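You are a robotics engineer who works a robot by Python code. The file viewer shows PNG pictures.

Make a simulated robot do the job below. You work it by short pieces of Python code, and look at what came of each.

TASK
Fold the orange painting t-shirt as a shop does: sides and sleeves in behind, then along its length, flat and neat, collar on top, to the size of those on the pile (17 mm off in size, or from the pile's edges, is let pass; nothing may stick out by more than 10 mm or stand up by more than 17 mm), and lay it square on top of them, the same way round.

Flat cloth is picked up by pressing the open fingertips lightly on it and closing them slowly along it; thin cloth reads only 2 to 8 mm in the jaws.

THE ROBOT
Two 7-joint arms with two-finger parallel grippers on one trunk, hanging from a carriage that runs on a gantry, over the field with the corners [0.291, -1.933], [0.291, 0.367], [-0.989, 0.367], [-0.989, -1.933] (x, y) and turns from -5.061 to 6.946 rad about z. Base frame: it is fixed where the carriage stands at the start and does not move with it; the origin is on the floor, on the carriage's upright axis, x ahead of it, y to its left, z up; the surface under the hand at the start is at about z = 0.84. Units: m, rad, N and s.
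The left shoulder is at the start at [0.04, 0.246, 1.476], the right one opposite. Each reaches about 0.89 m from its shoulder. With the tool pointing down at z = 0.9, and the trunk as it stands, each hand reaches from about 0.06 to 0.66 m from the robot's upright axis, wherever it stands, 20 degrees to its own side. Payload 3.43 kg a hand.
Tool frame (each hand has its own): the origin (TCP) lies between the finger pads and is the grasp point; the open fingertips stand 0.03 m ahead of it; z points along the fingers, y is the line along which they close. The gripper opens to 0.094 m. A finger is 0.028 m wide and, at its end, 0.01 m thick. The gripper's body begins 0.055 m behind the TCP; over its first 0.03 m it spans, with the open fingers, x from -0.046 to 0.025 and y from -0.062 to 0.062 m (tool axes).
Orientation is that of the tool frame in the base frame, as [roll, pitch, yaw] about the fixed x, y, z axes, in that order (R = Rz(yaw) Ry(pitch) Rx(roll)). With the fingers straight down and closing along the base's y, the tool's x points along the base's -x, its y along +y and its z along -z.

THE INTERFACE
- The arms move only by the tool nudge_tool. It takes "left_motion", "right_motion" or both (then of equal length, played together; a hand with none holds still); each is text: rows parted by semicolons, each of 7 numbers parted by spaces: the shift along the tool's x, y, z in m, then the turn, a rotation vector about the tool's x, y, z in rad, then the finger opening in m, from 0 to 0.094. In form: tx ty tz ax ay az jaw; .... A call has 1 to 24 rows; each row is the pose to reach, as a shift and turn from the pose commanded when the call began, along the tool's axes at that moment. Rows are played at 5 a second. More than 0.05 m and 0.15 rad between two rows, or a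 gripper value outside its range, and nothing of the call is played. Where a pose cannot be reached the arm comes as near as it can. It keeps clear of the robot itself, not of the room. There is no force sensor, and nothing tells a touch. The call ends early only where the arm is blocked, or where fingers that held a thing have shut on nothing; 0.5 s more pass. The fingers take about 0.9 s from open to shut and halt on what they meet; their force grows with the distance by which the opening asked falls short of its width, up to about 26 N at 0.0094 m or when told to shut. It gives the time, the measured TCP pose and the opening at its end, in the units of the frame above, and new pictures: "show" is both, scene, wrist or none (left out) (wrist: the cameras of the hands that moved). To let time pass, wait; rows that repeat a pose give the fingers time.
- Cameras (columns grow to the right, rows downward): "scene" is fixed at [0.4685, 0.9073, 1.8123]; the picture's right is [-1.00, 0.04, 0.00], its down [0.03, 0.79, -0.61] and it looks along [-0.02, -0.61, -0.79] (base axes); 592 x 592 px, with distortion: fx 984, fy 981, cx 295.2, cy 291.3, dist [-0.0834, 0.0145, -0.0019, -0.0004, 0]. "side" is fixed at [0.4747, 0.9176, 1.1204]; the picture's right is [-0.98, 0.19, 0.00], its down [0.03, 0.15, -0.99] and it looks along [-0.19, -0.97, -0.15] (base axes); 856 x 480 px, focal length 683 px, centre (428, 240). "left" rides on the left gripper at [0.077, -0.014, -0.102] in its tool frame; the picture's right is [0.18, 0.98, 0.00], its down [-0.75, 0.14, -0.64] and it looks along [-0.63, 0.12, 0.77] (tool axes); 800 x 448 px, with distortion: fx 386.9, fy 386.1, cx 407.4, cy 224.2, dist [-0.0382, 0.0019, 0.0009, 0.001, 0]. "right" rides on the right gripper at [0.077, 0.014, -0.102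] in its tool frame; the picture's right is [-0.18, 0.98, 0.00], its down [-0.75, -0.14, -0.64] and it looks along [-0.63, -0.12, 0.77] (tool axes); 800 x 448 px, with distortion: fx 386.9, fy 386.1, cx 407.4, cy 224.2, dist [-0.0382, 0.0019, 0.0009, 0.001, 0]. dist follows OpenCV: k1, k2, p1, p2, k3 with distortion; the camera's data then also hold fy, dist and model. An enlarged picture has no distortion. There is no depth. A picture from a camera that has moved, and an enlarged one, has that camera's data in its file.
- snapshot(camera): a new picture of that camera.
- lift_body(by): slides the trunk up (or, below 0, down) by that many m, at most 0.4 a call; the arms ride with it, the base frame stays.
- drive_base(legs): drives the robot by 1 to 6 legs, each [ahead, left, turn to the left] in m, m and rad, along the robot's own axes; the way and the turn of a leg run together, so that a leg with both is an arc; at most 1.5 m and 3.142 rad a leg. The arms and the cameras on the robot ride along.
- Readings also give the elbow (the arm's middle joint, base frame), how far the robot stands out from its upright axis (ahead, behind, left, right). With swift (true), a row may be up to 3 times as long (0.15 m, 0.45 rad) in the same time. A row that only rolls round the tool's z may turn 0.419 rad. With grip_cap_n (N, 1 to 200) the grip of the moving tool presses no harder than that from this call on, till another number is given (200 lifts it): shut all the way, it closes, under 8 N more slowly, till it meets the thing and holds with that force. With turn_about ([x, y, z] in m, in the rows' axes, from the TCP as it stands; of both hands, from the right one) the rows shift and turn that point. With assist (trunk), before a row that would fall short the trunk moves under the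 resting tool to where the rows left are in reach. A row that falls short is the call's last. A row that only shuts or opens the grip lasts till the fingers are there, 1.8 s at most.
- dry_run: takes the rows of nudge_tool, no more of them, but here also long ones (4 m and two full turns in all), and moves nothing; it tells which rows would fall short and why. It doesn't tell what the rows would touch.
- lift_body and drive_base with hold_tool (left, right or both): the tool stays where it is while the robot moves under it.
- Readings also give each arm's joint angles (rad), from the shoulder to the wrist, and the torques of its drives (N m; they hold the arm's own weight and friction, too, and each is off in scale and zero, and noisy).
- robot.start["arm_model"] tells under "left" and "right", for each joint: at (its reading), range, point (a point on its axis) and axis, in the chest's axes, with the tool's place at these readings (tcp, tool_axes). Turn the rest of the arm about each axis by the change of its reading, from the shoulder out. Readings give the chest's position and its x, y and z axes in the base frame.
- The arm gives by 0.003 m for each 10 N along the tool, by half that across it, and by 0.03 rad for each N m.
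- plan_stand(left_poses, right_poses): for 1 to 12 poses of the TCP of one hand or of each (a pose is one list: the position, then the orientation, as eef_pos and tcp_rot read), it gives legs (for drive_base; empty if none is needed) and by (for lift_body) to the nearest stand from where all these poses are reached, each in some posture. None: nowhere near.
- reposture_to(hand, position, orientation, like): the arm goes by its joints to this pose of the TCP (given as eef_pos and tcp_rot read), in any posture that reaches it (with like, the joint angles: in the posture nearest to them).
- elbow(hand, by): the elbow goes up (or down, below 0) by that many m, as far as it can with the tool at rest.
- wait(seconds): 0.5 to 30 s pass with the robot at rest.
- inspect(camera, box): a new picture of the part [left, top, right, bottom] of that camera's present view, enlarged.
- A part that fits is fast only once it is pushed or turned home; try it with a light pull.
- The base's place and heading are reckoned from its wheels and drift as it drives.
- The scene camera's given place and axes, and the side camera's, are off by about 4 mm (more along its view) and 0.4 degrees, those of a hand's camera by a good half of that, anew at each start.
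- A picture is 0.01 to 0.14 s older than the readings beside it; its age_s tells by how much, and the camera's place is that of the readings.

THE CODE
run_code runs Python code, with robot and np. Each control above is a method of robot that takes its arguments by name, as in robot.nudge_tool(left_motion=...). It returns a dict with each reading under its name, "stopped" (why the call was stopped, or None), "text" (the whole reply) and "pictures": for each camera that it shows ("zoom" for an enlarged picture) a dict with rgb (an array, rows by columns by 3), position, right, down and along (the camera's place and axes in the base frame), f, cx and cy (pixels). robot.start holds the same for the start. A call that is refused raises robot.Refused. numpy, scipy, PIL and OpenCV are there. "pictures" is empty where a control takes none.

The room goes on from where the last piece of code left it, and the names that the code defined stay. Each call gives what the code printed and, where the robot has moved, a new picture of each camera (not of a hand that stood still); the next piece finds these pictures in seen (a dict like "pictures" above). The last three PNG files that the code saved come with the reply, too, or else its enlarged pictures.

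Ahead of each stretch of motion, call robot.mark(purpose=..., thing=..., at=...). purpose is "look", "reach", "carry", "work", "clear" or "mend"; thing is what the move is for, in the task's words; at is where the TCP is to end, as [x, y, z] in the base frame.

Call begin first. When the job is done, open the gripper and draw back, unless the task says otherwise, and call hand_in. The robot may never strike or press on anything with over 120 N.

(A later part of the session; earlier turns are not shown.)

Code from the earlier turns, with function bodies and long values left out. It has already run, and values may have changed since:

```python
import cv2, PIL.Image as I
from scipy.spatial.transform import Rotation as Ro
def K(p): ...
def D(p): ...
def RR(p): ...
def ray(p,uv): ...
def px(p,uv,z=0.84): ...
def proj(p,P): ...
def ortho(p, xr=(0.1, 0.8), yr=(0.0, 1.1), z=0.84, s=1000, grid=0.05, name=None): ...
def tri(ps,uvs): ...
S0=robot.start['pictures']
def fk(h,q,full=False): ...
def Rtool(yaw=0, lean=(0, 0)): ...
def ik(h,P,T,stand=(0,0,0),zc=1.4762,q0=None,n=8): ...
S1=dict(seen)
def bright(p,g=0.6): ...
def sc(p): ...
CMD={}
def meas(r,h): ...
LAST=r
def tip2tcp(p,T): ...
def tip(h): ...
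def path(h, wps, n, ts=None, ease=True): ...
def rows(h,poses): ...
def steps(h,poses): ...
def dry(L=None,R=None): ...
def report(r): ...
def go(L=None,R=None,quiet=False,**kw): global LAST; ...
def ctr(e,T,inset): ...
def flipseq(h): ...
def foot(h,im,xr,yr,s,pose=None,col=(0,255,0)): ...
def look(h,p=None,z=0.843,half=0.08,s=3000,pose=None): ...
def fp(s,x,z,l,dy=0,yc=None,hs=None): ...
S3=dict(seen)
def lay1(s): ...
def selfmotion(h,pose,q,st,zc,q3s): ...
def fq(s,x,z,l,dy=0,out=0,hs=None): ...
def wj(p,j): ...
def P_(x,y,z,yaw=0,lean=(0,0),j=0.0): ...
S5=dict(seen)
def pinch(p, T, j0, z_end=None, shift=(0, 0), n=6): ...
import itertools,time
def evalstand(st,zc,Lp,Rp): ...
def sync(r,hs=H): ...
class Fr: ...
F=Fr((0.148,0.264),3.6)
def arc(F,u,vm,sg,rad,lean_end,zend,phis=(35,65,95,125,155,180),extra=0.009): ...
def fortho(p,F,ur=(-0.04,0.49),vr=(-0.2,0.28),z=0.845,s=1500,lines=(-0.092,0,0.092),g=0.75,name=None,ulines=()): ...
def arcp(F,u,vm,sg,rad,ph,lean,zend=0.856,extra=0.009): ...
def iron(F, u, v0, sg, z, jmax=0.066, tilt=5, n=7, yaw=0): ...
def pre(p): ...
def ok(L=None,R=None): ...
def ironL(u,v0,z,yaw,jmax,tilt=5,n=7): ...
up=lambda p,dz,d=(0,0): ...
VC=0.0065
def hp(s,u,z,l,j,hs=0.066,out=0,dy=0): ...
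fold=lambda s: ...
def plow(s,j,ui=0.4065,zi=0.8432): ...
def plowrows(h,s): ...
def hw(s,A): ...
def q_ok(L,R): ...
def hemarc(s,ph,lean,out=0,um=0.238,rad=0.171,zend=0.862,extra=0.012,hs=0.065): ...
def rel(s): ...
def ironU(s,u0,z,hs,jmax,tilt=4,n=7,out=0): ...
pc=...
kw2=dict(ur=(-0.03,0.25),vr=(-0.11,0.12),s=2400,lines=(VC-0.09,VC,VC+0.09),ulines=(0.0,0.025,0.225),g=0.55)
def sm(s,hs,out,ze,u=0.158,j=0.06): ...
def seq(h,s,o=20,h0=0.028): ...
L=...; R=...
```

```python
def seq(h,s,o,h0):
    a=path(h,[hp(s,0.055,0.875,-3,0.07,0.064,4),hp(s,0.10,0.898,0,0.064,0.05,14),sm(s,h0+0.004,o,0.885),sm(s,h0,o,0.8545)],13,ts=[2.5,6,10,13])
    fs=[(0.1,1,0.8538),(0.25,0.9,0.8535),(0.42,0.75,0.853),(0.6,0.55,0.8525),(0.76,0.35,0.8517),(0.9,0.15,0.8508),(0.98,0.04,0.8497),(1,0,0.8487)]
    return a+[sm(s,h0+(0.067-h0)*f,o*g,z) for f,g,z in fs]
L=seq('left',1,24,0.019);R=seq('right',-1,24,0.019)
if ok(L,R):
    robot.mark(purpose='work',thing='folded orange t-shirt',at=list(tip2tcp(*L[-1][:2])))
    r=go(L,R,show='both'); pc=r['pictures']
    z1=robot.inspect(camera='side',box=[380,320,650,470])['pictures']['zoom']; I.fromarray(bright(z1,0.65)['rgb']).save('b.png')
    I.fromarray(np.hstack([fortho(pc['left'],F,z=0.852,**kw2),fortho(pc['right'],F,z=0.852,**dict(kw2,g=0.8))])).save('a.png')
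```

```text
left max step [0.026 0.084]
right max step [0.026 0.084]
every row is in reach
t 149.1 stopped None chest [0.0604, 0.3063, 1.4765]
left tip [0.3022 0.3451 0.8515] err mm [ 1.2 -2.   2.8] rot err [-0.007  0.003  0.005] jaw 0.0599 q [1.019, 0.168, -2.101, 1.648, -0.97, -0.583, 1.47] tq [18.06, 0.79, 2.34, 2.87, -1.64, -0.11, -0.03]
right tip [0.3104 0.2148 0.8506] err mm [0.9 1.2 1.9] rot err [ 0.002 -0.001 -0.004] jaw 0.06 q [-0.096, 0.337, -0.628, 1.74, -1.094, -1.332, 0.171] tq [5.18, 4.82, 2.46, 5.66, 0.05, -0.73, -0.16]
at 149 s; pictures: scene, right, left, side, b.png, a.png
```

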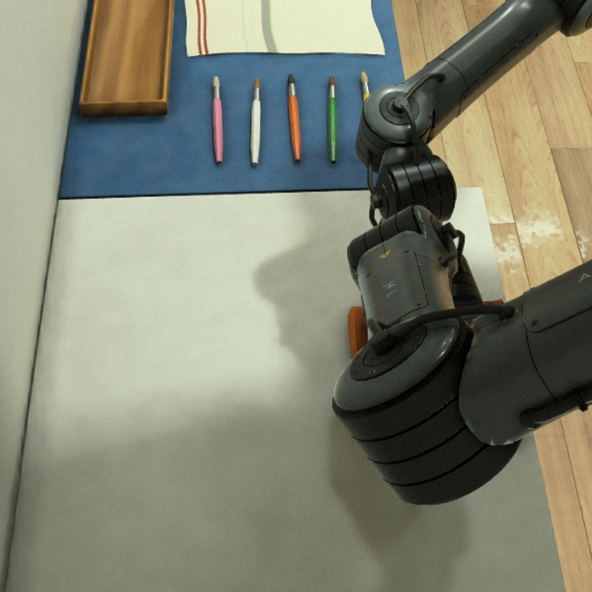

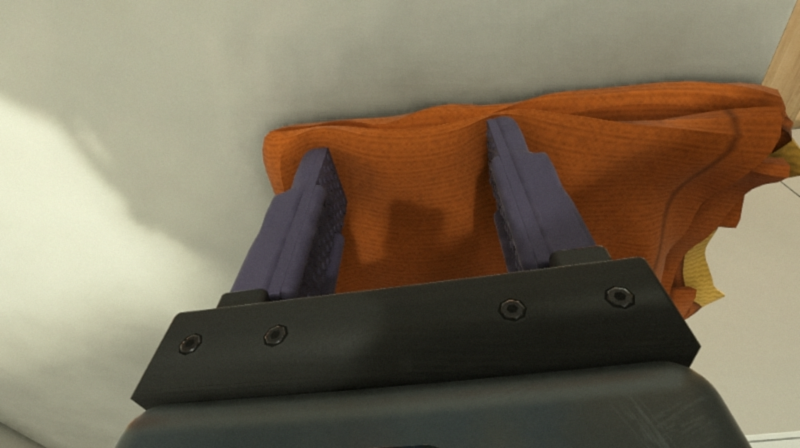

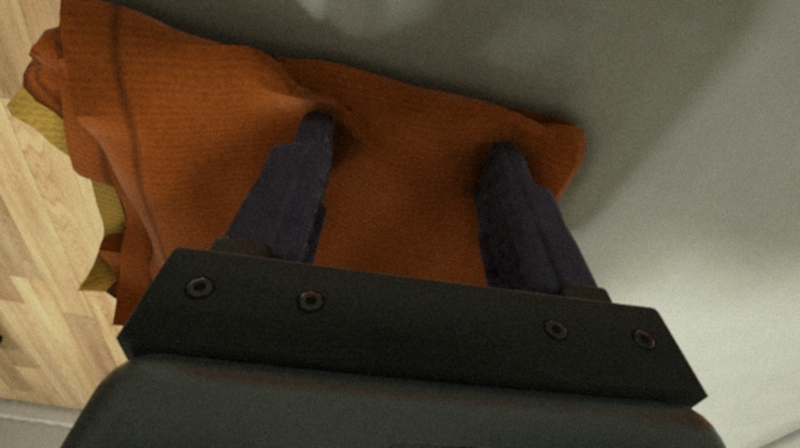

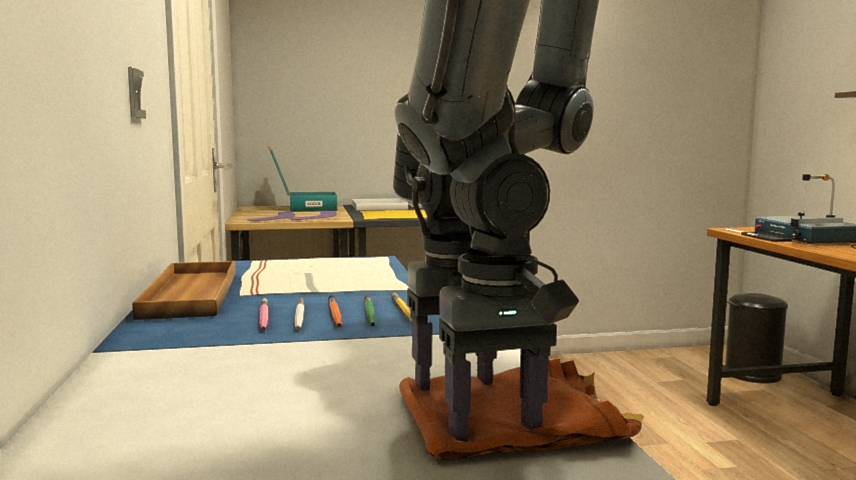

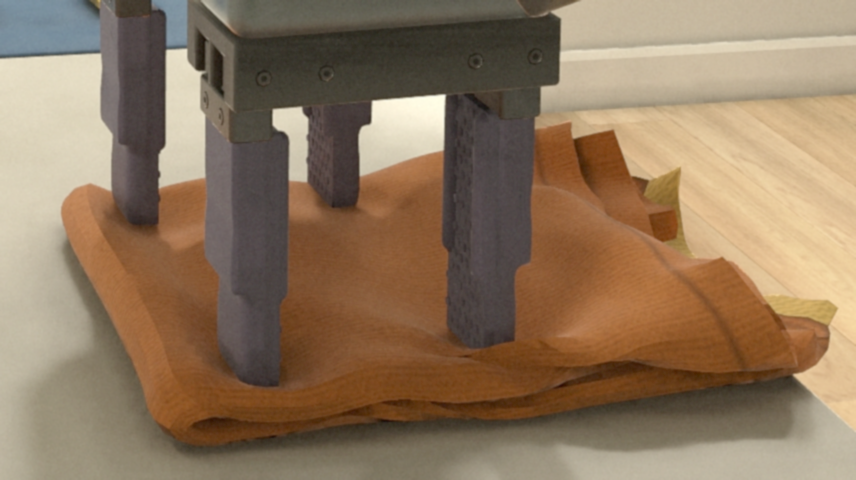

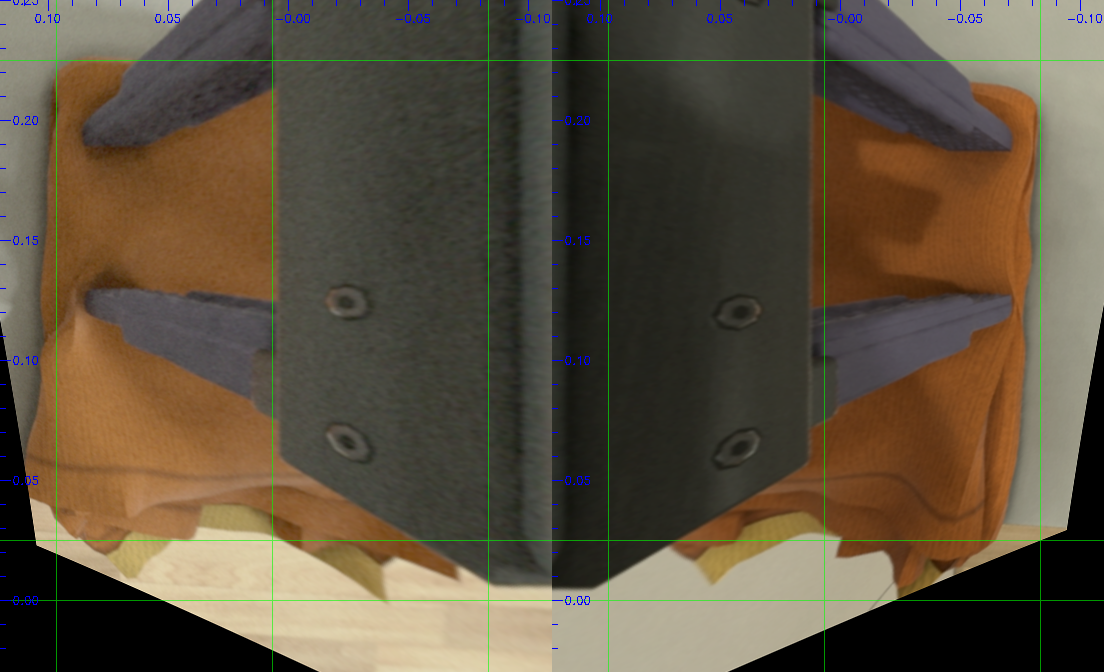

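```python
P,e=tri([z1,pc['left']],[(748,368),(117,8)]); print('stitch end',F.uv(P).round(4),P[2].round(4),np.round(e,4))
P,e=tri([z1,pc['left']],[(790,372),(62,2)]); print('hem corner',F.uv(P).round(4),P[2].round(4),np.round(e,4))
P,e=tri([z1,pc['left']],[(836,303),(8,106)]); print('collar L',F.uv(P).round(4),P[2].round(4),np.round(e,4))
P,e=tri([pc['right'],pc['left']],[(724,296),(8,106)]); print('collar L',F.uv(P).round(4),P[2].round(4),np.round(e,4))
P,e=tri([z1,pc['left']],[(680,167),(80,289)]); print('collar R',F.uv(P).round(4),P[2].round(4),np.round(e,4))
for uv in [(230,441),(400,422),(550,410),(680,392),(760,380)]:
    print(uv,F.uv(px(z1,uv,0.842)).round(4))
z2=robot.inspect(camera='right',box=[560,50,800,330])['pictures']['zoom']
z3=robot.inspect(camera='left',box=[0,0,330,200])['pictures']['zoom']
I.fromarray(bright(z2,0.7)['rgb']).save('a.png');I.fromarray(bright(z3,0.6)['rgb']).save('b.png')
```

```text
stitch end [0.0579 0.1082] 0.8512 [0.0015 0.0015]
hem corner [0.041  0.1061] 0.8482 [0.0007 0.0007]
collar L [0.001  0.0627] 0.8456 [0.0015 0.0015]
collar L [0.001  0.0623] 0.8452 [0.0011 0.0011]
collar R [ 0.0038 -0.0337] 0.8571 [0.0012 0.0012]
(230, 441) [0.2067 0.0953]
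(400, 422) [0.1574 0.0962]
(550, 410) [0.1136 0.0999]
(680, 392) [0.0724 0.0987]
(760, 380) [0.0459 0.0974]
at 149 s; pictures: a.png, b.png
```

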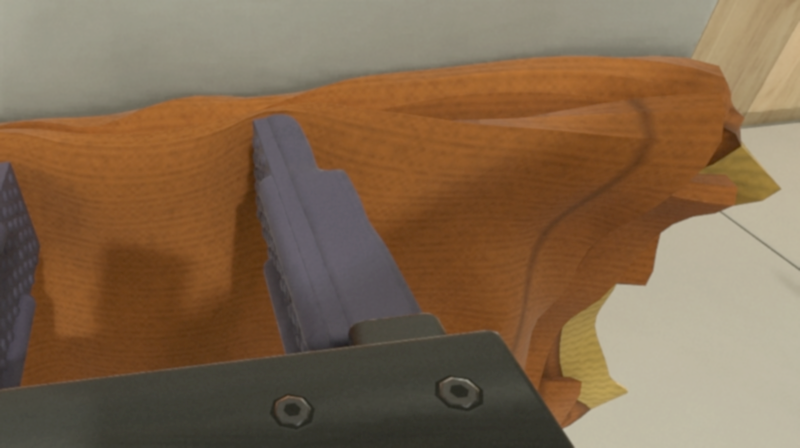

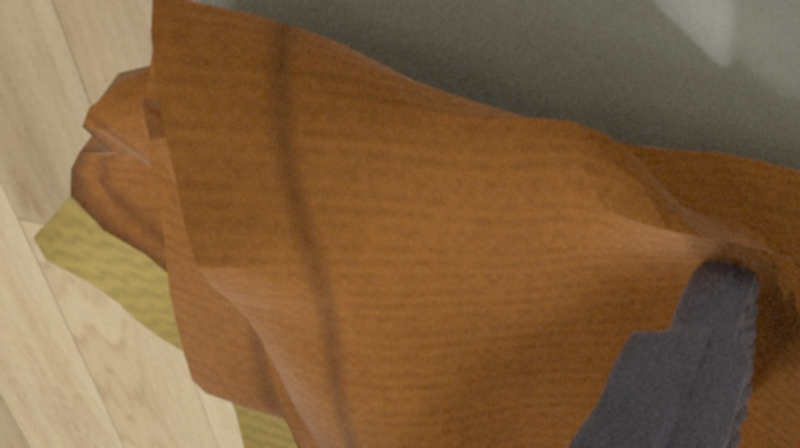

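```python
for nm,a,b in [('outer wave',(570,122),(722,67)),('outer wave b',(570,122),(708,165)),('2nd',(613,130),(735,203)),('3rd',(678,210),(650,283)),('collarR',(680,167),(780,188))]:
    P,e=tri([z1,z2],[a,b]); print(nm,F.uv(P).round(4),P[2].round(4),np.round(e,4))
for nm,a,b in [('2nd',(613,130),(113,323)),('2nd b',(613,130),(103,250)),('3rd',(678,210),(100,250))]:
    P,e=tri([z1,pc['left']],[a,b]); print(nm,F.uv(P).round(4),P[2].round(4),np.round(e,4))
print(F.uv(px(z2,[(720,66),(740,115),(600,57),(400,75),(200,98)],0.85)).round(4))
```

```text
outer wave [ 0.0306 -0.0689] 0.8632 [0.0027 0.0027]
outer wave b [ 0.0361 -0.0525] 0.8713 [0.0005 0.0005]
2nd [ 0.0255 -0.0406] 0.8711 [0.0002 0.0002]
3rd [ 0.02  -0.002] 0.8552 [0.0002 0.0002]
collarR [ 0.0032 -0.0324] 0.8584 [0.0002 0.0002]
2nd [ 0.0284 -0.0368] 0.8721 [0.0009 0.0009]
2nd b [0.0768 0.0616] 0.9092 [0.0007 0.0007]
3rd [ 0.0199 -0.0054] 0.853 [0.0017 0.0017]
[[ 0.0228 -0.0632]
 [ 0.013  -0.0495]
 [ 0.05   -0.0705]
 [ 0.0934 -0.0746]
 [ 0.1388 -0.0777]]
at 149 s; pictures: none, as the robot has not moved
```

```python
def rp(u,v,ze,out,j): return F.P(u,v,ze+0.014*np.sin(np.radians(out)),90,(0,out),j)
R=path('right',[rp(0.155,-0.0605,0.868,2,0.06),rp(0.11,-0.05,0.89,8,0.04),rp(0.06,-0.03,0.882,10,0.018),rp(0.053,-0.026,0.8478,10,0.016)],12,ts=[2,5,8,11])
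R+=[rp(0.0535,-0.030,0.8472,9,0.016),rp(0.0545,-0.036,0.847,8,0.016),rp(0.056,-0.042,0.847,7,0.016),rp(0.057,-0.046,0.847,6,0.016)]
if ok(None,R):
    robot.mark(purpose='work',thing='hem of the orange t-shirt',at=list(tip2tcp(*R[-1][:2])))
    r=go(None,R,show='both'); pc=r['pictures']
    z1=robot.inspect(camera='side',box=[380,320,650,470])['pictures']['zoom']; I.fromarray(bright(z1,0.65)['rgb']).save('b.png')
    pl=robot.snapshot(camera='left')['pictures']['left']
    I.fromarray(np.hstack([fortho(pl,F,z=0.852,**kw2),fortho(pc['right'],F,z=0.852,**dict(kw2,g=0.8))])).save('a.png')
```

```text
right max step [0.027 0.04 ]
every row is in reach
t 152.8 stopped None chest [0.0604, 0.3064, 1.4765]
left tip [0.302  0.3469 0.8513] err mm [ 1.1 -0.3  2.6] rot err [-0.002  0.005  0.003] jaw 0.0599 q [1.019, 0.168, -2.103, 1.648, -0.976, -0.583, 1.471] tq [18.24, -0.98, 3.39, 3.53, -0.78, -0.1, 0.06]
right tip [0.209  0.2232 0.8499] err mm [1.2 1.5 1.4] rot err [0.003 0.001 0.   ] jaw 0.016 q [-0.253, 0.56, -0.869, 1.943, -0.585, -1.199, -0.035] tq [2.18, 4.86, 1.43, 6.21, 0.13, -0.26, -0.22]
at 153 s; pictures: scene, right, side, b.png, a.png
```

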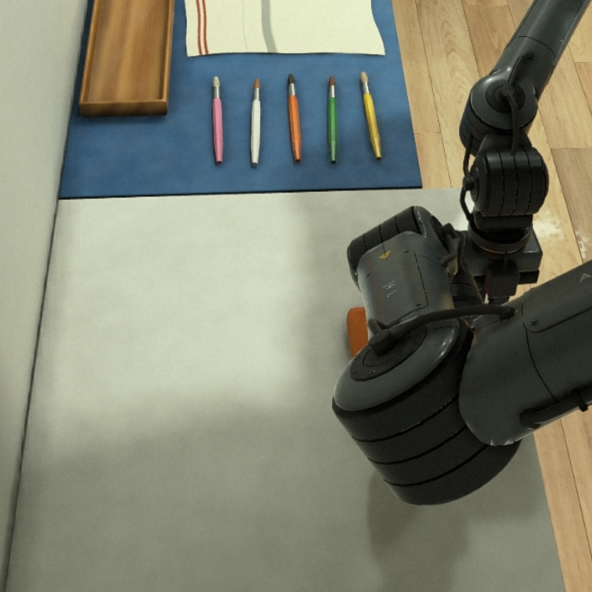

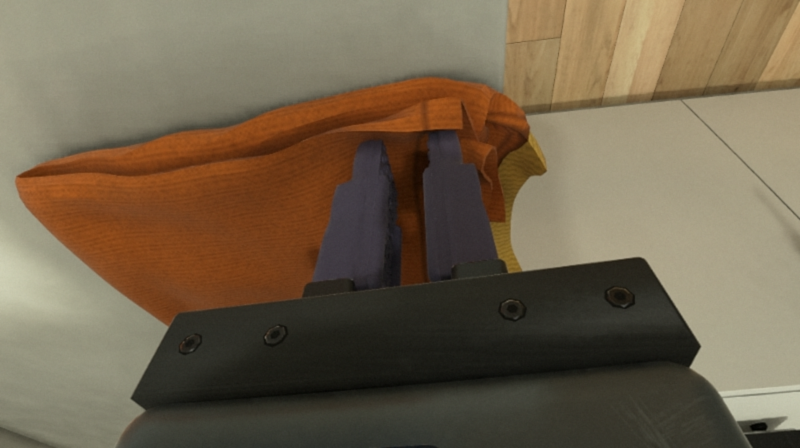

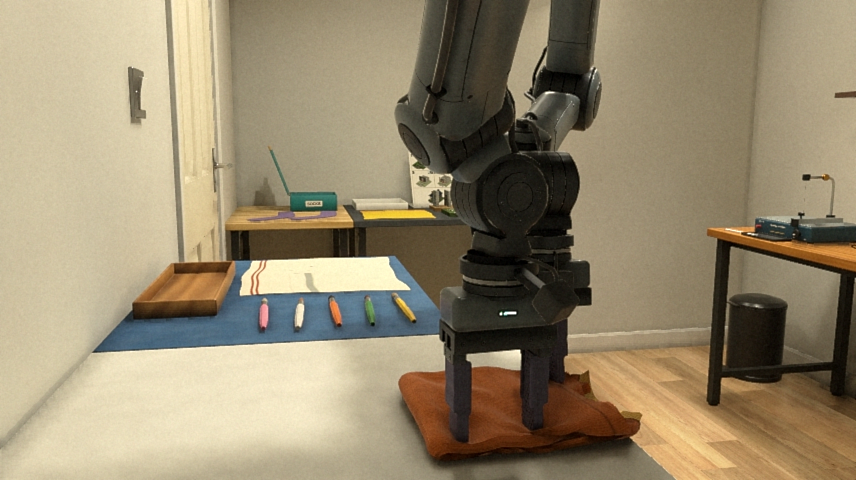

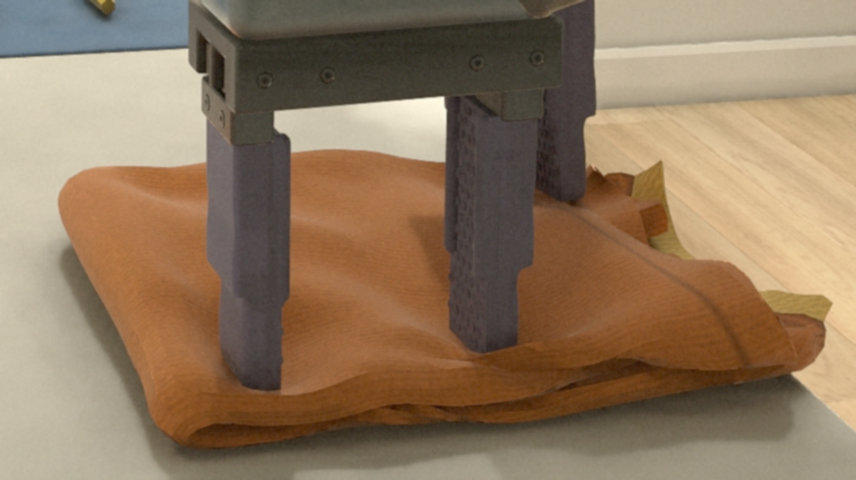

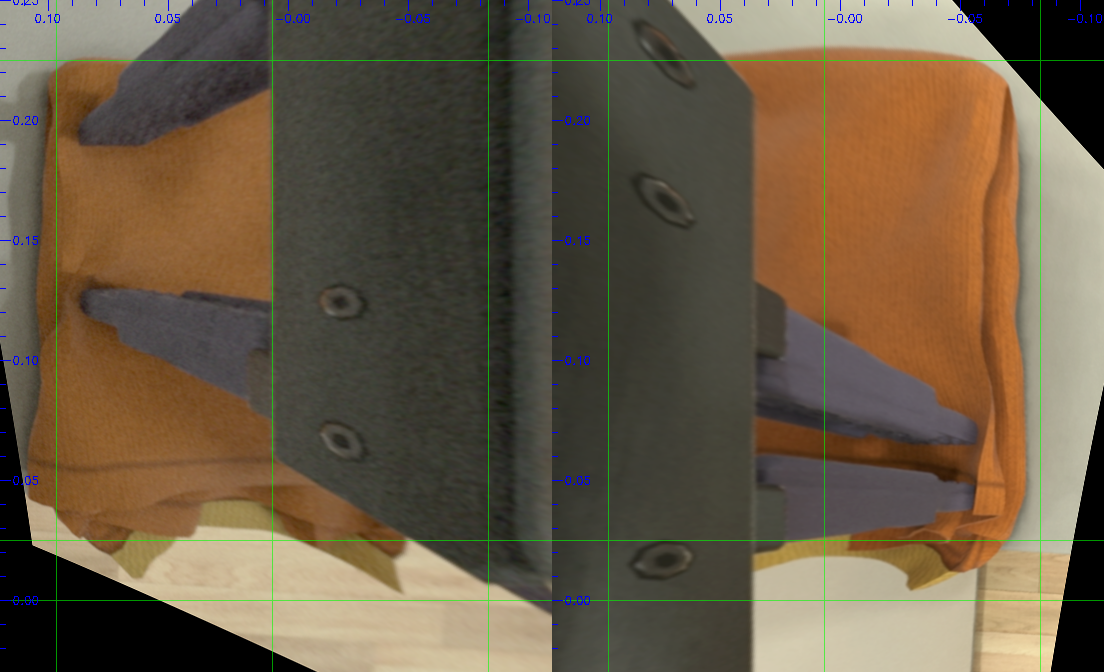

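```python
def lp(u,v,z,j,out=0): return F.P(u,v,z,-90,(0,-out),j)
L=path('left',[lp(0.155,0.076,0.872,0.06),lp(0.11,0.115,0.885,0.035),lp(0.062,0.138,0.865,0.014),lp(0.058,0.132,0.8418,0.014)],11,ts=[2.5,5.5,8.5,11])
L+=[lp(0.058,v,0.8416,0.014) for v in (0.125,0.118,0.112,0.108)]
if ok(L,None):
    r=go(L,None,show='both'); pc=r['pictures']
    z1=robot.inspect(camera='side',box=[380,320,650,470])['pictures']['zoom']; I.fromarray(bright(z1,0.65)['rgb']).save('b.png')
    I.fromarray(fortho(pc['left'],F,z=0.850,**kw2)).save('a.png')
```

```text
left max step [0.032 0.   ]
every row is in reach
t 156.1 stopped None chest [0.0603, 0.3064, 1.4767]
left tip [0.1994 0.3752 0.842 ] err mm [ 0.2 -0.1  0.4] rot err [-0.002 -0.002  0.003] jaw 0.0141 q [0.866, 0.251, -2.154, 1.815, -0.955, -0.84, 1.522] tq [14.24, -2.7, 3.98, 6.07, -0.08, 0.05, 0.09]
right tip [0.2087 0.2223 0.8496] err mm [0.9 0.6 1.1] rot err [0.001 0.    0.   ] jaw 0.016 q [-0.253, 0.562, -0.871, 1.941, -0.583, -1.199, -0.035] tq [1.69, 5.16, 1.33, 6.5, 0.02, -0.07, -0.2]
at 156 s; pictures: scene, left, side, b.png, a.png
```

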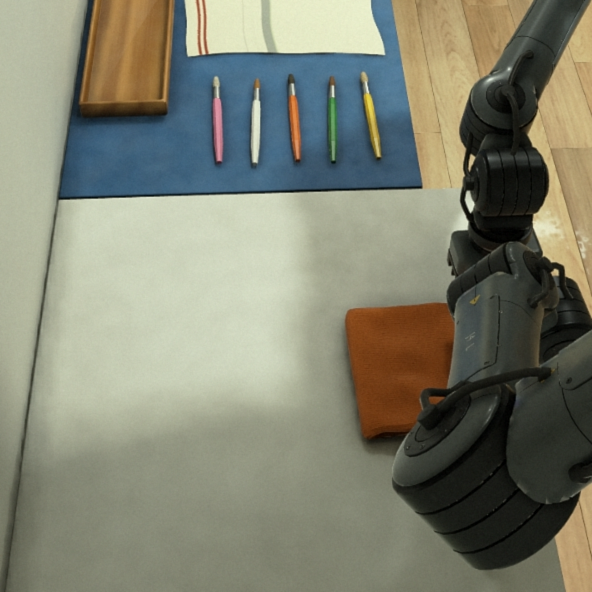

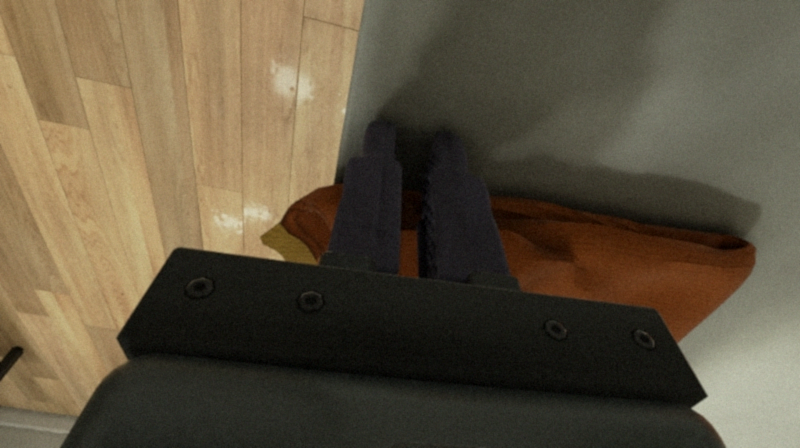

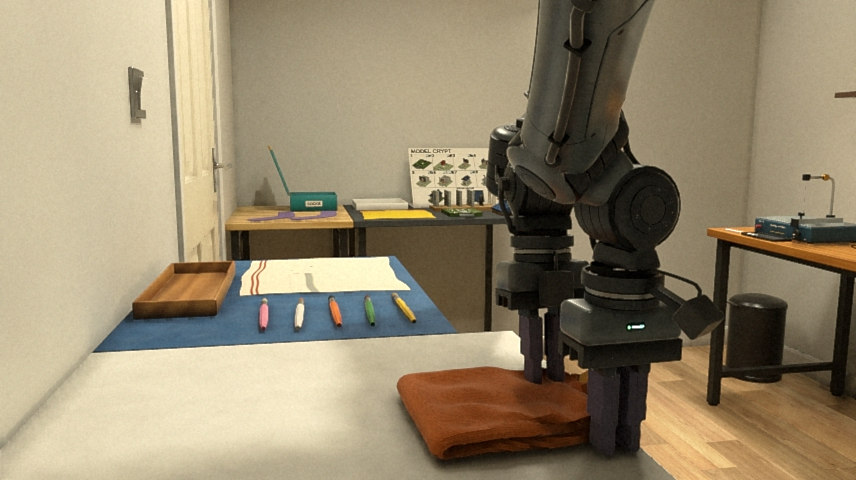

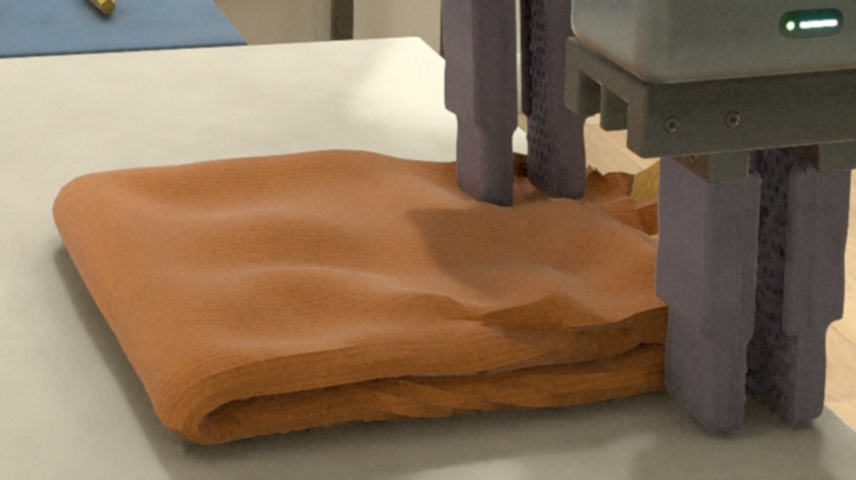

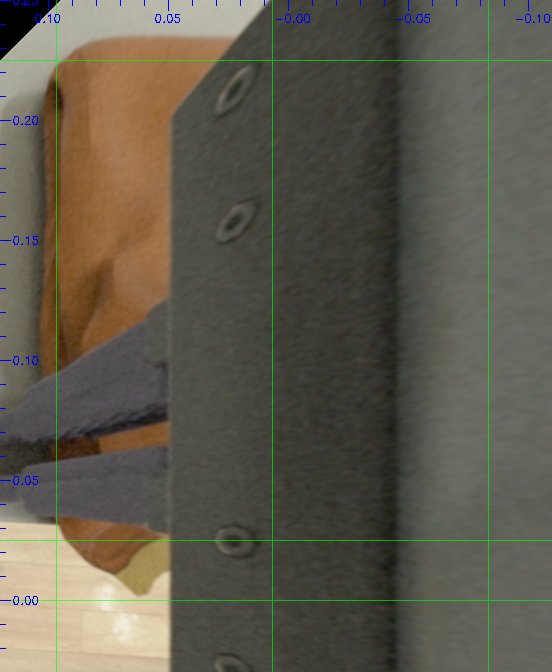

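```python
def G(Fm,s,u,vc,z,lean,hs=0.06,out=8,j=0.0):
    # closing across the cloth; 'out' splays the wrists within the cloth's plane; lean about the v axis
    T=Ro.from_euler('z',Fm.deg,degrees=True).as_matrix()@Ro.from_euler('y',-lean,degrees=True).as_matrix()@Rtool(-s*90,(0,-s*out))
    return (np.r_[Fm.w(u,vc+s*hs),z],T,j)
print(G(F,1,0.017,0.013,0.846,75)[1].round(2))
for x0 in [0.06,-0.05,-0.15,-0.25]:
    o=[]
    for h,s in (('left',1),('right',-1)):
        for p in [G(F,s,-0.05,0.013,0.865,72),G(F,s,0.017,0.013,0.846,75),G(F,s,0.16,0.013,1.03,0)]:
            q,e,er,m,el=ik(h,tip2tcp(p[0],p[1]),p[1],(x0,0.3065,0.05),1.476,n=3); o.append(round(m,2) if e<0.001 else -round(e,3))
            if s==1: print('  ',q.round(2),el.round(2))
    print(x0,o)
```

```text
[[ 0.07  0.26  0.96]
 [ 1.    0.02 -0.08]
 [-0.04  0.97 -0.26]]
   [-0.82 -0.05 -0.79  1.03  0.95  0.89 -1.2 ] [-0.14  0.5   1.23]
   [-0.69 -0.06 -0.76  0.99  0.9   0.86 -1.21] [-0.11  0.5   1.2 ]
   [ 1.44  0.27 -2.04  2.21 -1.08 -0.44  1.85] [0.41 0.63 1.42]
0.06 [np.float64(0.33), np.float64(0.34), np.float64(0.3), np.float64(0.19), np.float64(0.43), np.float64(0.21)]
   [-0.65  0.05 -0.93  1.21  0.95  0.57 -1.25] [-0.21  0.54  1.19]
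   [-0.51  0.   -0.87  1.1   0.9   0.58 -1.22] [-0.17  0.52  1.17]
   [ 1.47  0.33 -1.96  1.93 -1.06 -0.24  1.55] [0.3  0.65 1.43]
-0.05 [np.float64(0.45), np.float64(0.41), np.float64(0.41), np.float64(0.48), np.float64(0.6), np.float64(0.4)]
   [-0.47  0.08 -0.96  1.27  0.91  0.36 -1.26] [-0.26  0.55  1.17]
   [-0.32  0.01 -0.91  1.08  0.87  0.39 -1.19] [-0.21  0.53  1.15]
   [ 1.47  0.27 -1.93  1.59 -1.05 -0.06  1.31] [0.21 0.63 1.43]
-0.15 [np.float64(0.48), np.float64(0.41), np.float64(0.41), np.float64(0.6), np.float64(0.64), np.float64(0.41)]
   [-0.26  0.07 -0.98  1.22  0.87  0.19 -1.22] [-0.29  0.55  1.14]
   [-0.09 -0.02 -0.95  0.95  0.85  0.26 -1.1 ] [-0.23  0.52  1.14]
   [ 1.45  0.11 -1.91  1.1  -1.08  0.12  1.04] [0.11 0.58 1.43]
-0.25 [np.float64(0.47), np.float64(0.38), np.float64(0.39), np.float64(0.68), np.float64(0.63), np.float64(0.4)]
at 156 s; pictures: none, as the robot has not moved
```

```python
FP=Fr((0.49,0.745),12.0)
kp=dict(ur=(-0.15,0.15),vr=(-0.125,0.125),s=2400,lines=(-0.09,0,0.09),ulines=(-0.112,0,0.112),g=0.6)
I.fromarray(np.hstack([fortho(S1['left'],FP,z=0.864,**kp),fortho(S5['left'],FP,z=0.864,**kp)])).save('a.png')
I.fromarray(np.hstack([fortho(S0['left'],FP,z=0.864,**kp),fortho(S3['right'],FP,z=0.864,**kp)])).save('b.png')
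print(tri([S0['left'],S1['left'],S5['left']],[(636,214),(382,121),(649,287)]))
```

```text
(array([0.45269472, 0.73637578, 0.87187258]), [np.float64(0.0007920399890637859), np.float64(0.00021162663287630027), np.float64(0.0006360802408689087)])
at 156 s; pictures: a.png, b.png
```

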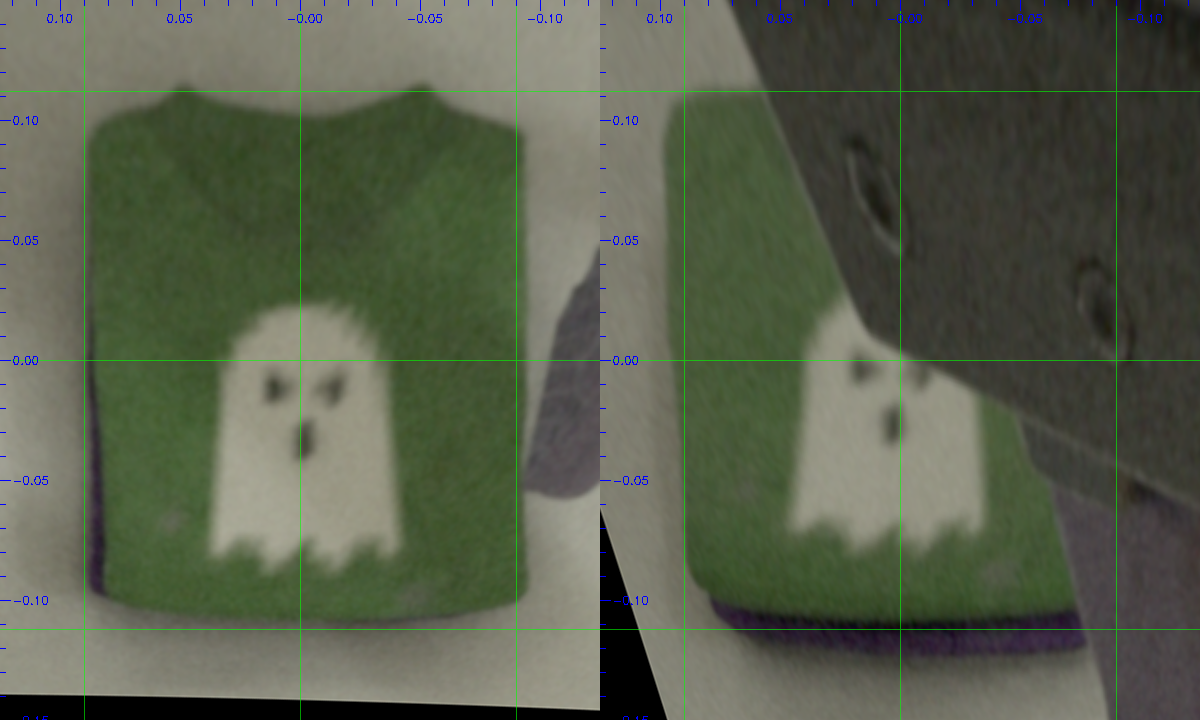

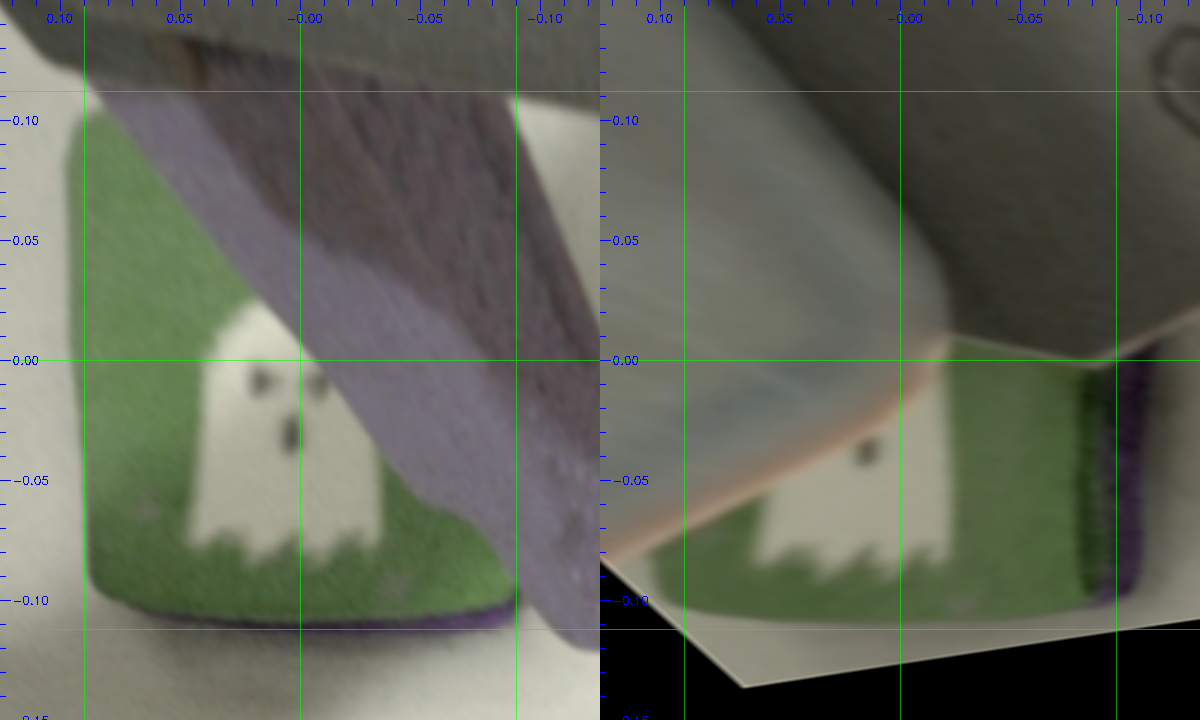

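```python
VC=0.013
L=path('left',[lp(0.058,0.115,0.855,0.02),lp(0.08,0.105,0.888,0.04),lp(0.125,0.078,0.882,0.06,2),lp(0.13,0.076,0.8505,0.06,2)],12,ts=[2,5,9,12])
R=path('right',[rp(0.057,-0.046,0.865,5,0.02),rp(0.08,-0.05,0.888,4,0.04),rp(0.125,-0.051,0.882,2,0.06),rp(0.13,-0.05,0.8508,2,0.06)],12,ts=[2,5,9,12])
us=[0.127,0.121,0.113,0.104,0.095,0.089,0.086]
L+=[lp(u,0.076,0.8503,0.06,2) for u in us]; R+=[rp(u,-0.05,0.8506,2,0.06) for u in us]
if ok(L,R):
    robot.mark(purpose='work',thing='folded orange t-shirt',at=list(tip2tcp(*L[-1][:2])))
    r=go(L,R,show='both'); pc=r['pictures']
    kw3=dict(kw2,ur=(-0.07,0.21),lines=(VC-0.09,VC,VC+0.09),ulines=(-0.045,0.0,0.025,0.18))
    z1=robot.inspect(camera='side',box=[420,320,690,470])['pictures']['zoom']; I.fromarray(bright(z1,0.65)['rgb']).save('b.png')
    I.fromarray(np.hstack([fortho(pc['left'],F,z=0.848,**kw3),fortho(pc['right'],F,z=0.848,**dict(kw3,g=0.8))])).save('a.png')
```

```text
left max step [0.022 0.012]
right max step [0.019 0.012]
every row is in reach
t 160.4 stopped None chest [0.0605, 0.3064, 1.4774]
left tip [0.2303 0.3451 0.8515] err mm [ 1.2 -0.1  1.2] rot err [-0.003  0.     0.001] jaw 0.0595 q [0.885, 0.223, -2.08, 1.772, -0.974, -0.78, 1.489] tq [13.79, -3.02, 3.5, 5.87, -0.1, 0.18, 0.05]
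right tip [0.2376 0.2199 0.8514] err mm [0.7 0.4 0.3] rot err [0.    0.001 0.002] jaw 0.0599 q [-0.244, 0.466, -0.773, 1.897, -0.695, -1.309, -0.04] tq [1.8, 2.78, 1.18, 7.17, -0.2, 0.04, -0.2]
at 161 s; pictures: scene, right, left, side, b.png, a.png
```

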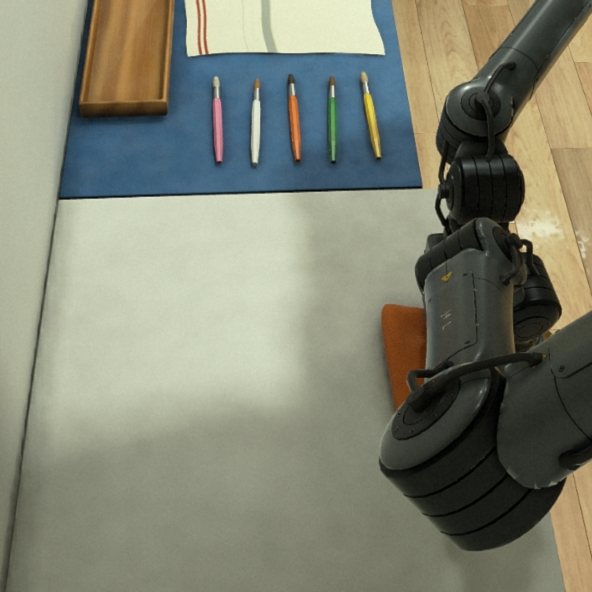

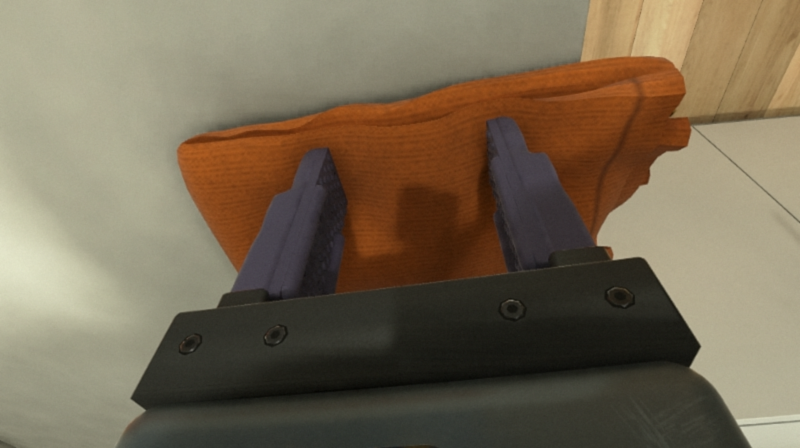

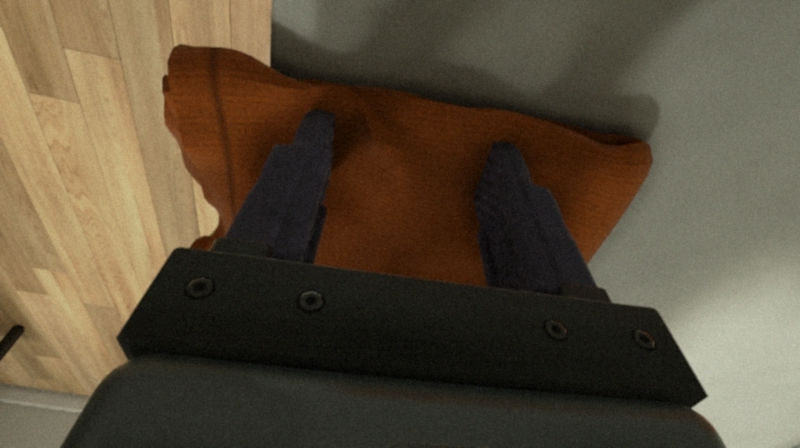

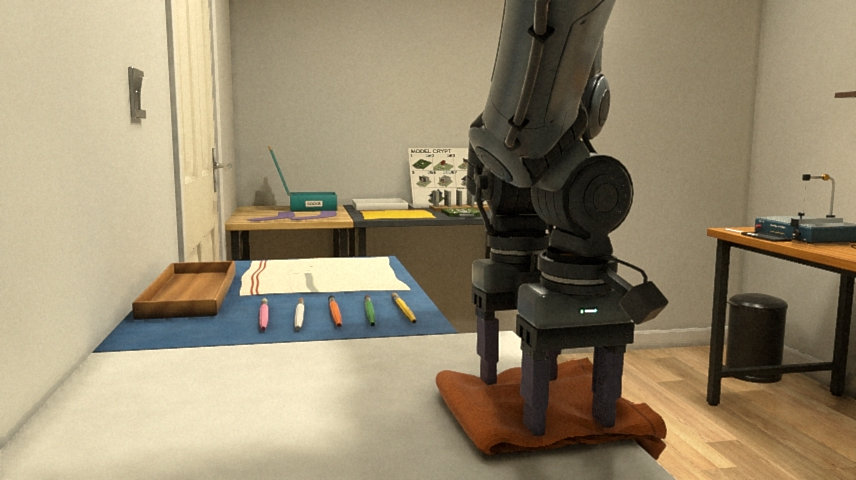

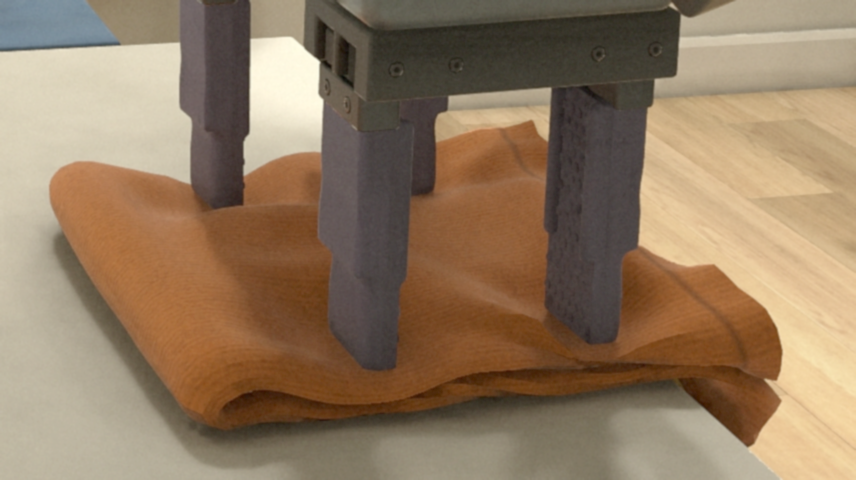

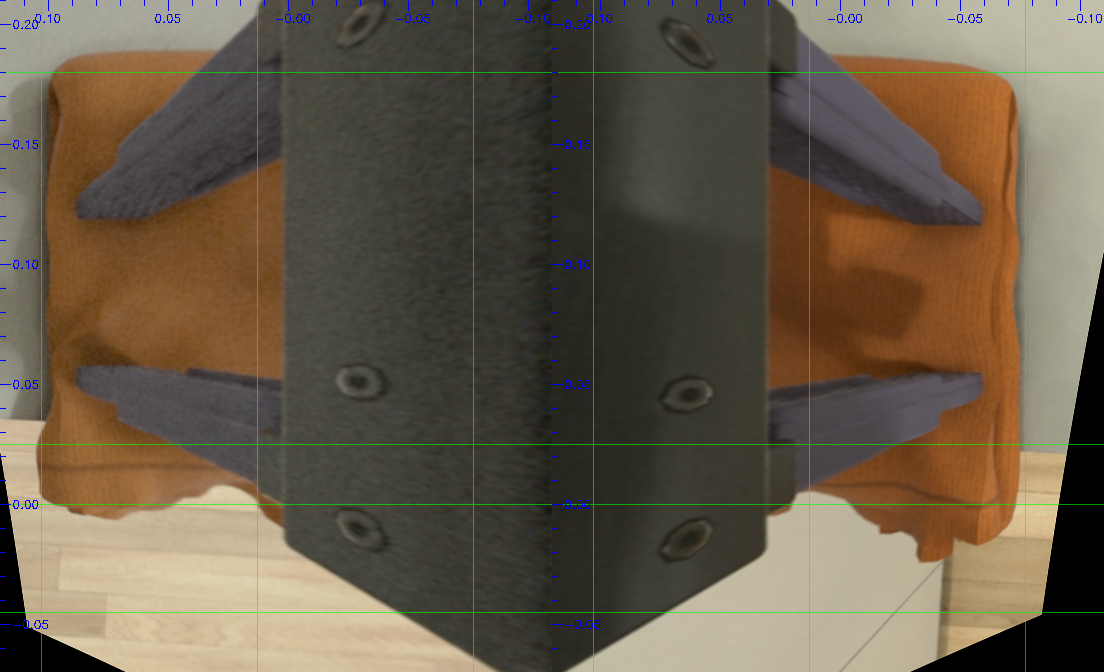

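```python
def pre_(s,o=8): return [G(F,s,0.083,VC,0.885,2,0.064,2,0.065),G(F,s,0.03,VC,0.925,22,0.07,5,0.08),G(F,s,-0.05,VC,0.90,52,0.068,o,0.094),G(F,s,-0.075,VC,0.85,74,0.064,o,0.094)]
L=path('left',pre_(1),18,ts=[2.5,7,12.5,17]); R=path('right',pre_(-1),18,ts=[2.5,7,12.5,17])
ok(L+[G(F,1,0.015,VC,0.835,78,0.062,8,0.094)],R+[G(F,-1,0.015,VC,0.835,78,0.062,8,0.094)])
print(LAST['left_elbow'],LAST['right_elbow'])
selfmotion('left',(tip('left'),CMD['left'][1],0),LAST['left_joint angles'],(0.0603,0.3065,0.047),1.4767,np.arange(-2.1,-0.4,0.2))
```

```text
left max step [0.091 0.121]
right max step [0.091 0.121]
left hand would fall short: row 8, 9, 10, 11, 12, 13, 14, 15, 16, 17, 18, 19 (row 8: joint 2, 3, 5 at its end (1 is at the shoulder); short by 0.013 m and 0.07 rad; the last pose is in reach with the trunk moved by -0.05 m; with assist the robot looks for a place from which the rows are in reach)
right hand would fall short: row 11, 12, 13, 14, 15, 16, 17, 18, 19 (row 11: joint 3, 6 at its end (1 is at the shoulder); short by 0.008 m and 0.035 rad; another posture of the arm reaches the last pose; with assist the robot looks for a place from which the rows are in reach)
[0.338, 0.613, 1.252] [0.063, -0.073, 1.169]
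   [ 0.9   0.21 -2.1   1.77 -0.97 -0.77  1.5 ] 0.0 [0.34 0.61 1.25]
   [ 0.74  0.3  -1.9   1.76 -1.05 -0.87  1.36] 0.0 [0.3  0.64 1.22]
   [ 0.58  0.35 -1.7   1.75 -1.11 -0.98  1.21] 0.0 [0.26 0.65 1.2 ]
   [ 0.42  0.38 -1.5   1.74 -1.14 -1.08  1.05] 0.0 [0.22 0.66 1.18]
   [ 0.25  0.39 -1.3   1.74 -1.13 -1.18  0.86] 0.0 [0.17 0.66 1.16]
   [ 0.07  0.38 -1.1   1.76 -1.03 -1.28  0.58] 0.0 [0.12 0.66 1.15]
   [-0.21  0.34 -0.9   1.83 -0.38 -1.39 -0.23] 5.1e-05 [0.03 0.64 1.15]
   [-0.29  0.25 -0.7   1.81 -0.64 -1.42 -0.18] 0.003536 [0.01 0.61 1.15]
   [-0.15 -0.14 -0.5   1.39 -2.57 -1.88  1.51] 0.0 [0.07 0.49 1.14]
at 165 s; pictures: scene, side
```

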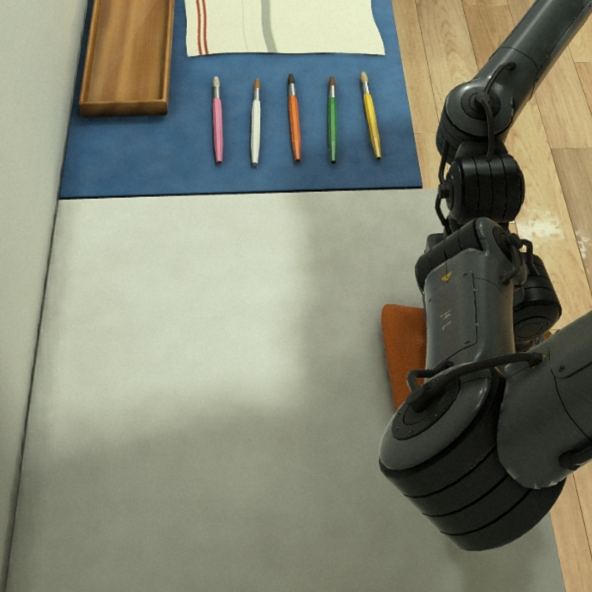

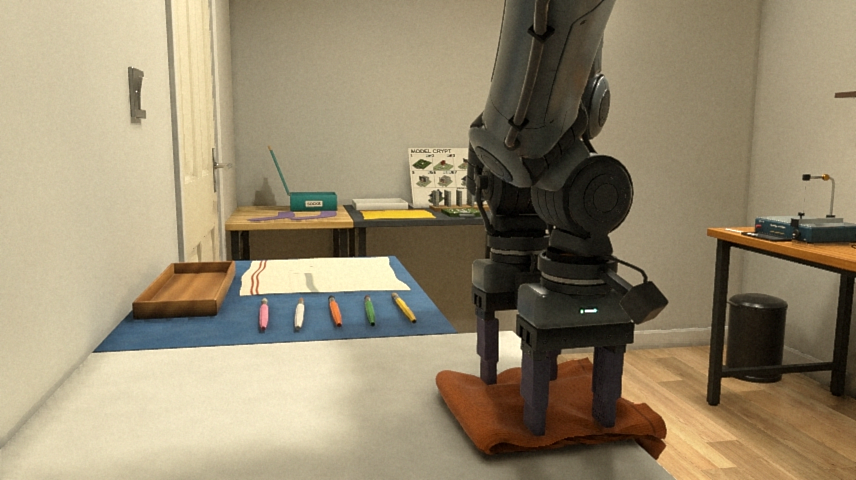

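```python
FP=Fr((0.49,0.743),12.3)
def placeposes(s,le=-25): return [G(FP,s,-0.095,0,1.06,0),G(FP,s,-0.01,0,1.01,le*0.8),G(FP,s,0.04,0,0.892,le)]
t0=time.time()
for x0,hd,zc in [(0.15,0.55,1.40),(0.2,0.55,1.476),(0.2,0.55,1.40),(0.2,0.7,1.40),(0.25,0.6,1.476),(0.25,0.7,1.476),(0.25,0.6,1.42),(0.29,0.7,1.476),(0.29,0.55,1.44)]:
    o=''
    for h,s in (('left',1),('right',-1)):
        q=np.array([0.9,0.2,-1.0,1.0,-0.6,-1.3,0.3])
        for p in placeposes(s)[::-1]:
            q,e,er,m,el=ik(h,tip2tcp(p[0],p[1]),p[1],(x0,0.365,hd),zc,q0=q)
            o+=' %s(m%.2f q3 %.1f q6 %.1f ex%.2f)'%(h[0],m if e<0.001 else -e,q[2],q[5],el[0])
    print(x0,hd,zc,o)
```

```text
0.15 0.55 1.4  l(m0.22 q3 0.1 q6 -1.8 ex0.30) l(m-0.06 q3 0.4 q6 -2.0 ex0.31) l(m-0.16 q3 0.6 q6 -2.0 ex0.29) r(m0.06 q3 0.1 q6 -1.5 ex0.48) r(m-0.03 q3 -0.0 q6 -1.4 ex0.51) r(m-0.12 q3 0.1 q6 -1.4 ex0.50)
0.2 0.55 1.476  l(m0.35 q3 0.1 q6 -1.7 ex0.32) l(m-0.04 q3 0.4 q6 -2.0 ex0.34) l(m-0.14 q3 0.6 q6 -2.0 ex0.31) r(m0.01 q3 -0.0 q6 -1.4 ex0.49) r(m-0.03 q3 -0.1 q6 -1.4 ex0.50) r(m0.13 q3 -1.0 q6 -1.9 ex0.39)
0.2 0.55 1.4  l(m0.04 q3 0.1 q6 -1.7 ex0.35) l(m-0.09 q3 0.5 q6 -2.0 ex0.35) l(m-0.19 q3 0.6 q6 -2.0 ex0.32) r(m0.05 q3 -0.0 q6 -1.4 ex0.51) r(m-0.04 q3 0.1 q6 -1.4 ex0.55) r(m-0.14 q3 0.1 q6 -1.4 ex0.55)
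0.2 0.7 1.4  l(m0.21 q3 0.1 q6 -1.8 ex0.31) l(m-0.06 q3 0.4 q6 -2.0 ex0.32) l(m-0.17 q3 0.5 q6 -2.0 ex0.30) r(m0.00 q3 0.4 q6 -1.8 ex0.46) r(m-0.05 q3 0.3 q6 -1.7 ex0.55) r(m-0.14 q3 0.2 q6 -1.6 ex0.54)
0.25 0.6 1.476  l(m0.26 q3 0.1 q6 -1.8 ex0.33) l(m-0.06 q3 0.4 q6 -2.0 ex0.36) l(m-0.16 q3 0.7 q6 -2.0 ex0.32) r(m0.08 q3 -0.2 q6 -1.3 ex0.54) r(m-0.04 q3 -0.2 q6 -1.5 ex0.47) r(m0.13 q3 -1.1 q6 -1.9 ex0.44)
0.25 0.7 1.476  l(m0.34 q3 -0.0 q6 -1.7 ex0.32) l(m-0.04 q3 0.4 q6 -2.0 ex0.35) l(m-0.14 q3 0.6 q6 -2.0 ex0.31) r(m0.17 q3 -0.2 q6 -1.2 ex0.55) r(m-0.04 q3 -0.1 q6 -1.6 ex0.44) r(m0.11 q3 -1.0 q6 -1.9 ex0.46)
0.25 0.6 1.42  l(m-0.00 q3 -0.1 q6 -2.0 ex0.29) l(m-0.04 q3 -0.0 q6 -2.0 ex0.20) l(m-0.02 q3 0.2 q6 -2.0 ex0.14) r(m0.25 q3 -1.7 q6 0.3 ex0.62) r(m0.39 q3 -1.9 q6 0.2 ex0.68) r(m0.17 q3 -1.9 q6 -0.1 ex0.63)
0.29 0.7 1.476  l(m0.15 q3 0.1 q6 -1.9 ex0.32) l(m-0.03 q3 -0.1 q6 -2.0 ex0.22) l(m-0.01 q3 0.2 q6 -2.0 ex0.16) r(m0.23 q3 -1.3 q6 -0.2 ex0.64) r(m0.43 q3 -1.8 q6 0.1 ex0.72) r(m0.17 q3 -1.9 q6 -0.2 ex0.66)
0.29 0.55 1.44  l(m-0.00 q3 0.0 q6 -2.0 ex0.29) l(m-0.03 q3 0.1 q6 -2.0 ex0.21) l(m-0.02 q3 0.3 q6 -2.0 ex0.17) r(m0.13 q3 -1.8 q6 0.3 ex0.63) r(m0.28 q3 -1.9 q6 0.2 ex0.69) r(m0.04 q3 -1.9 q6 -0.1 ex0.64)
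at 165 s; pictures: none, as the robot has not moved
```

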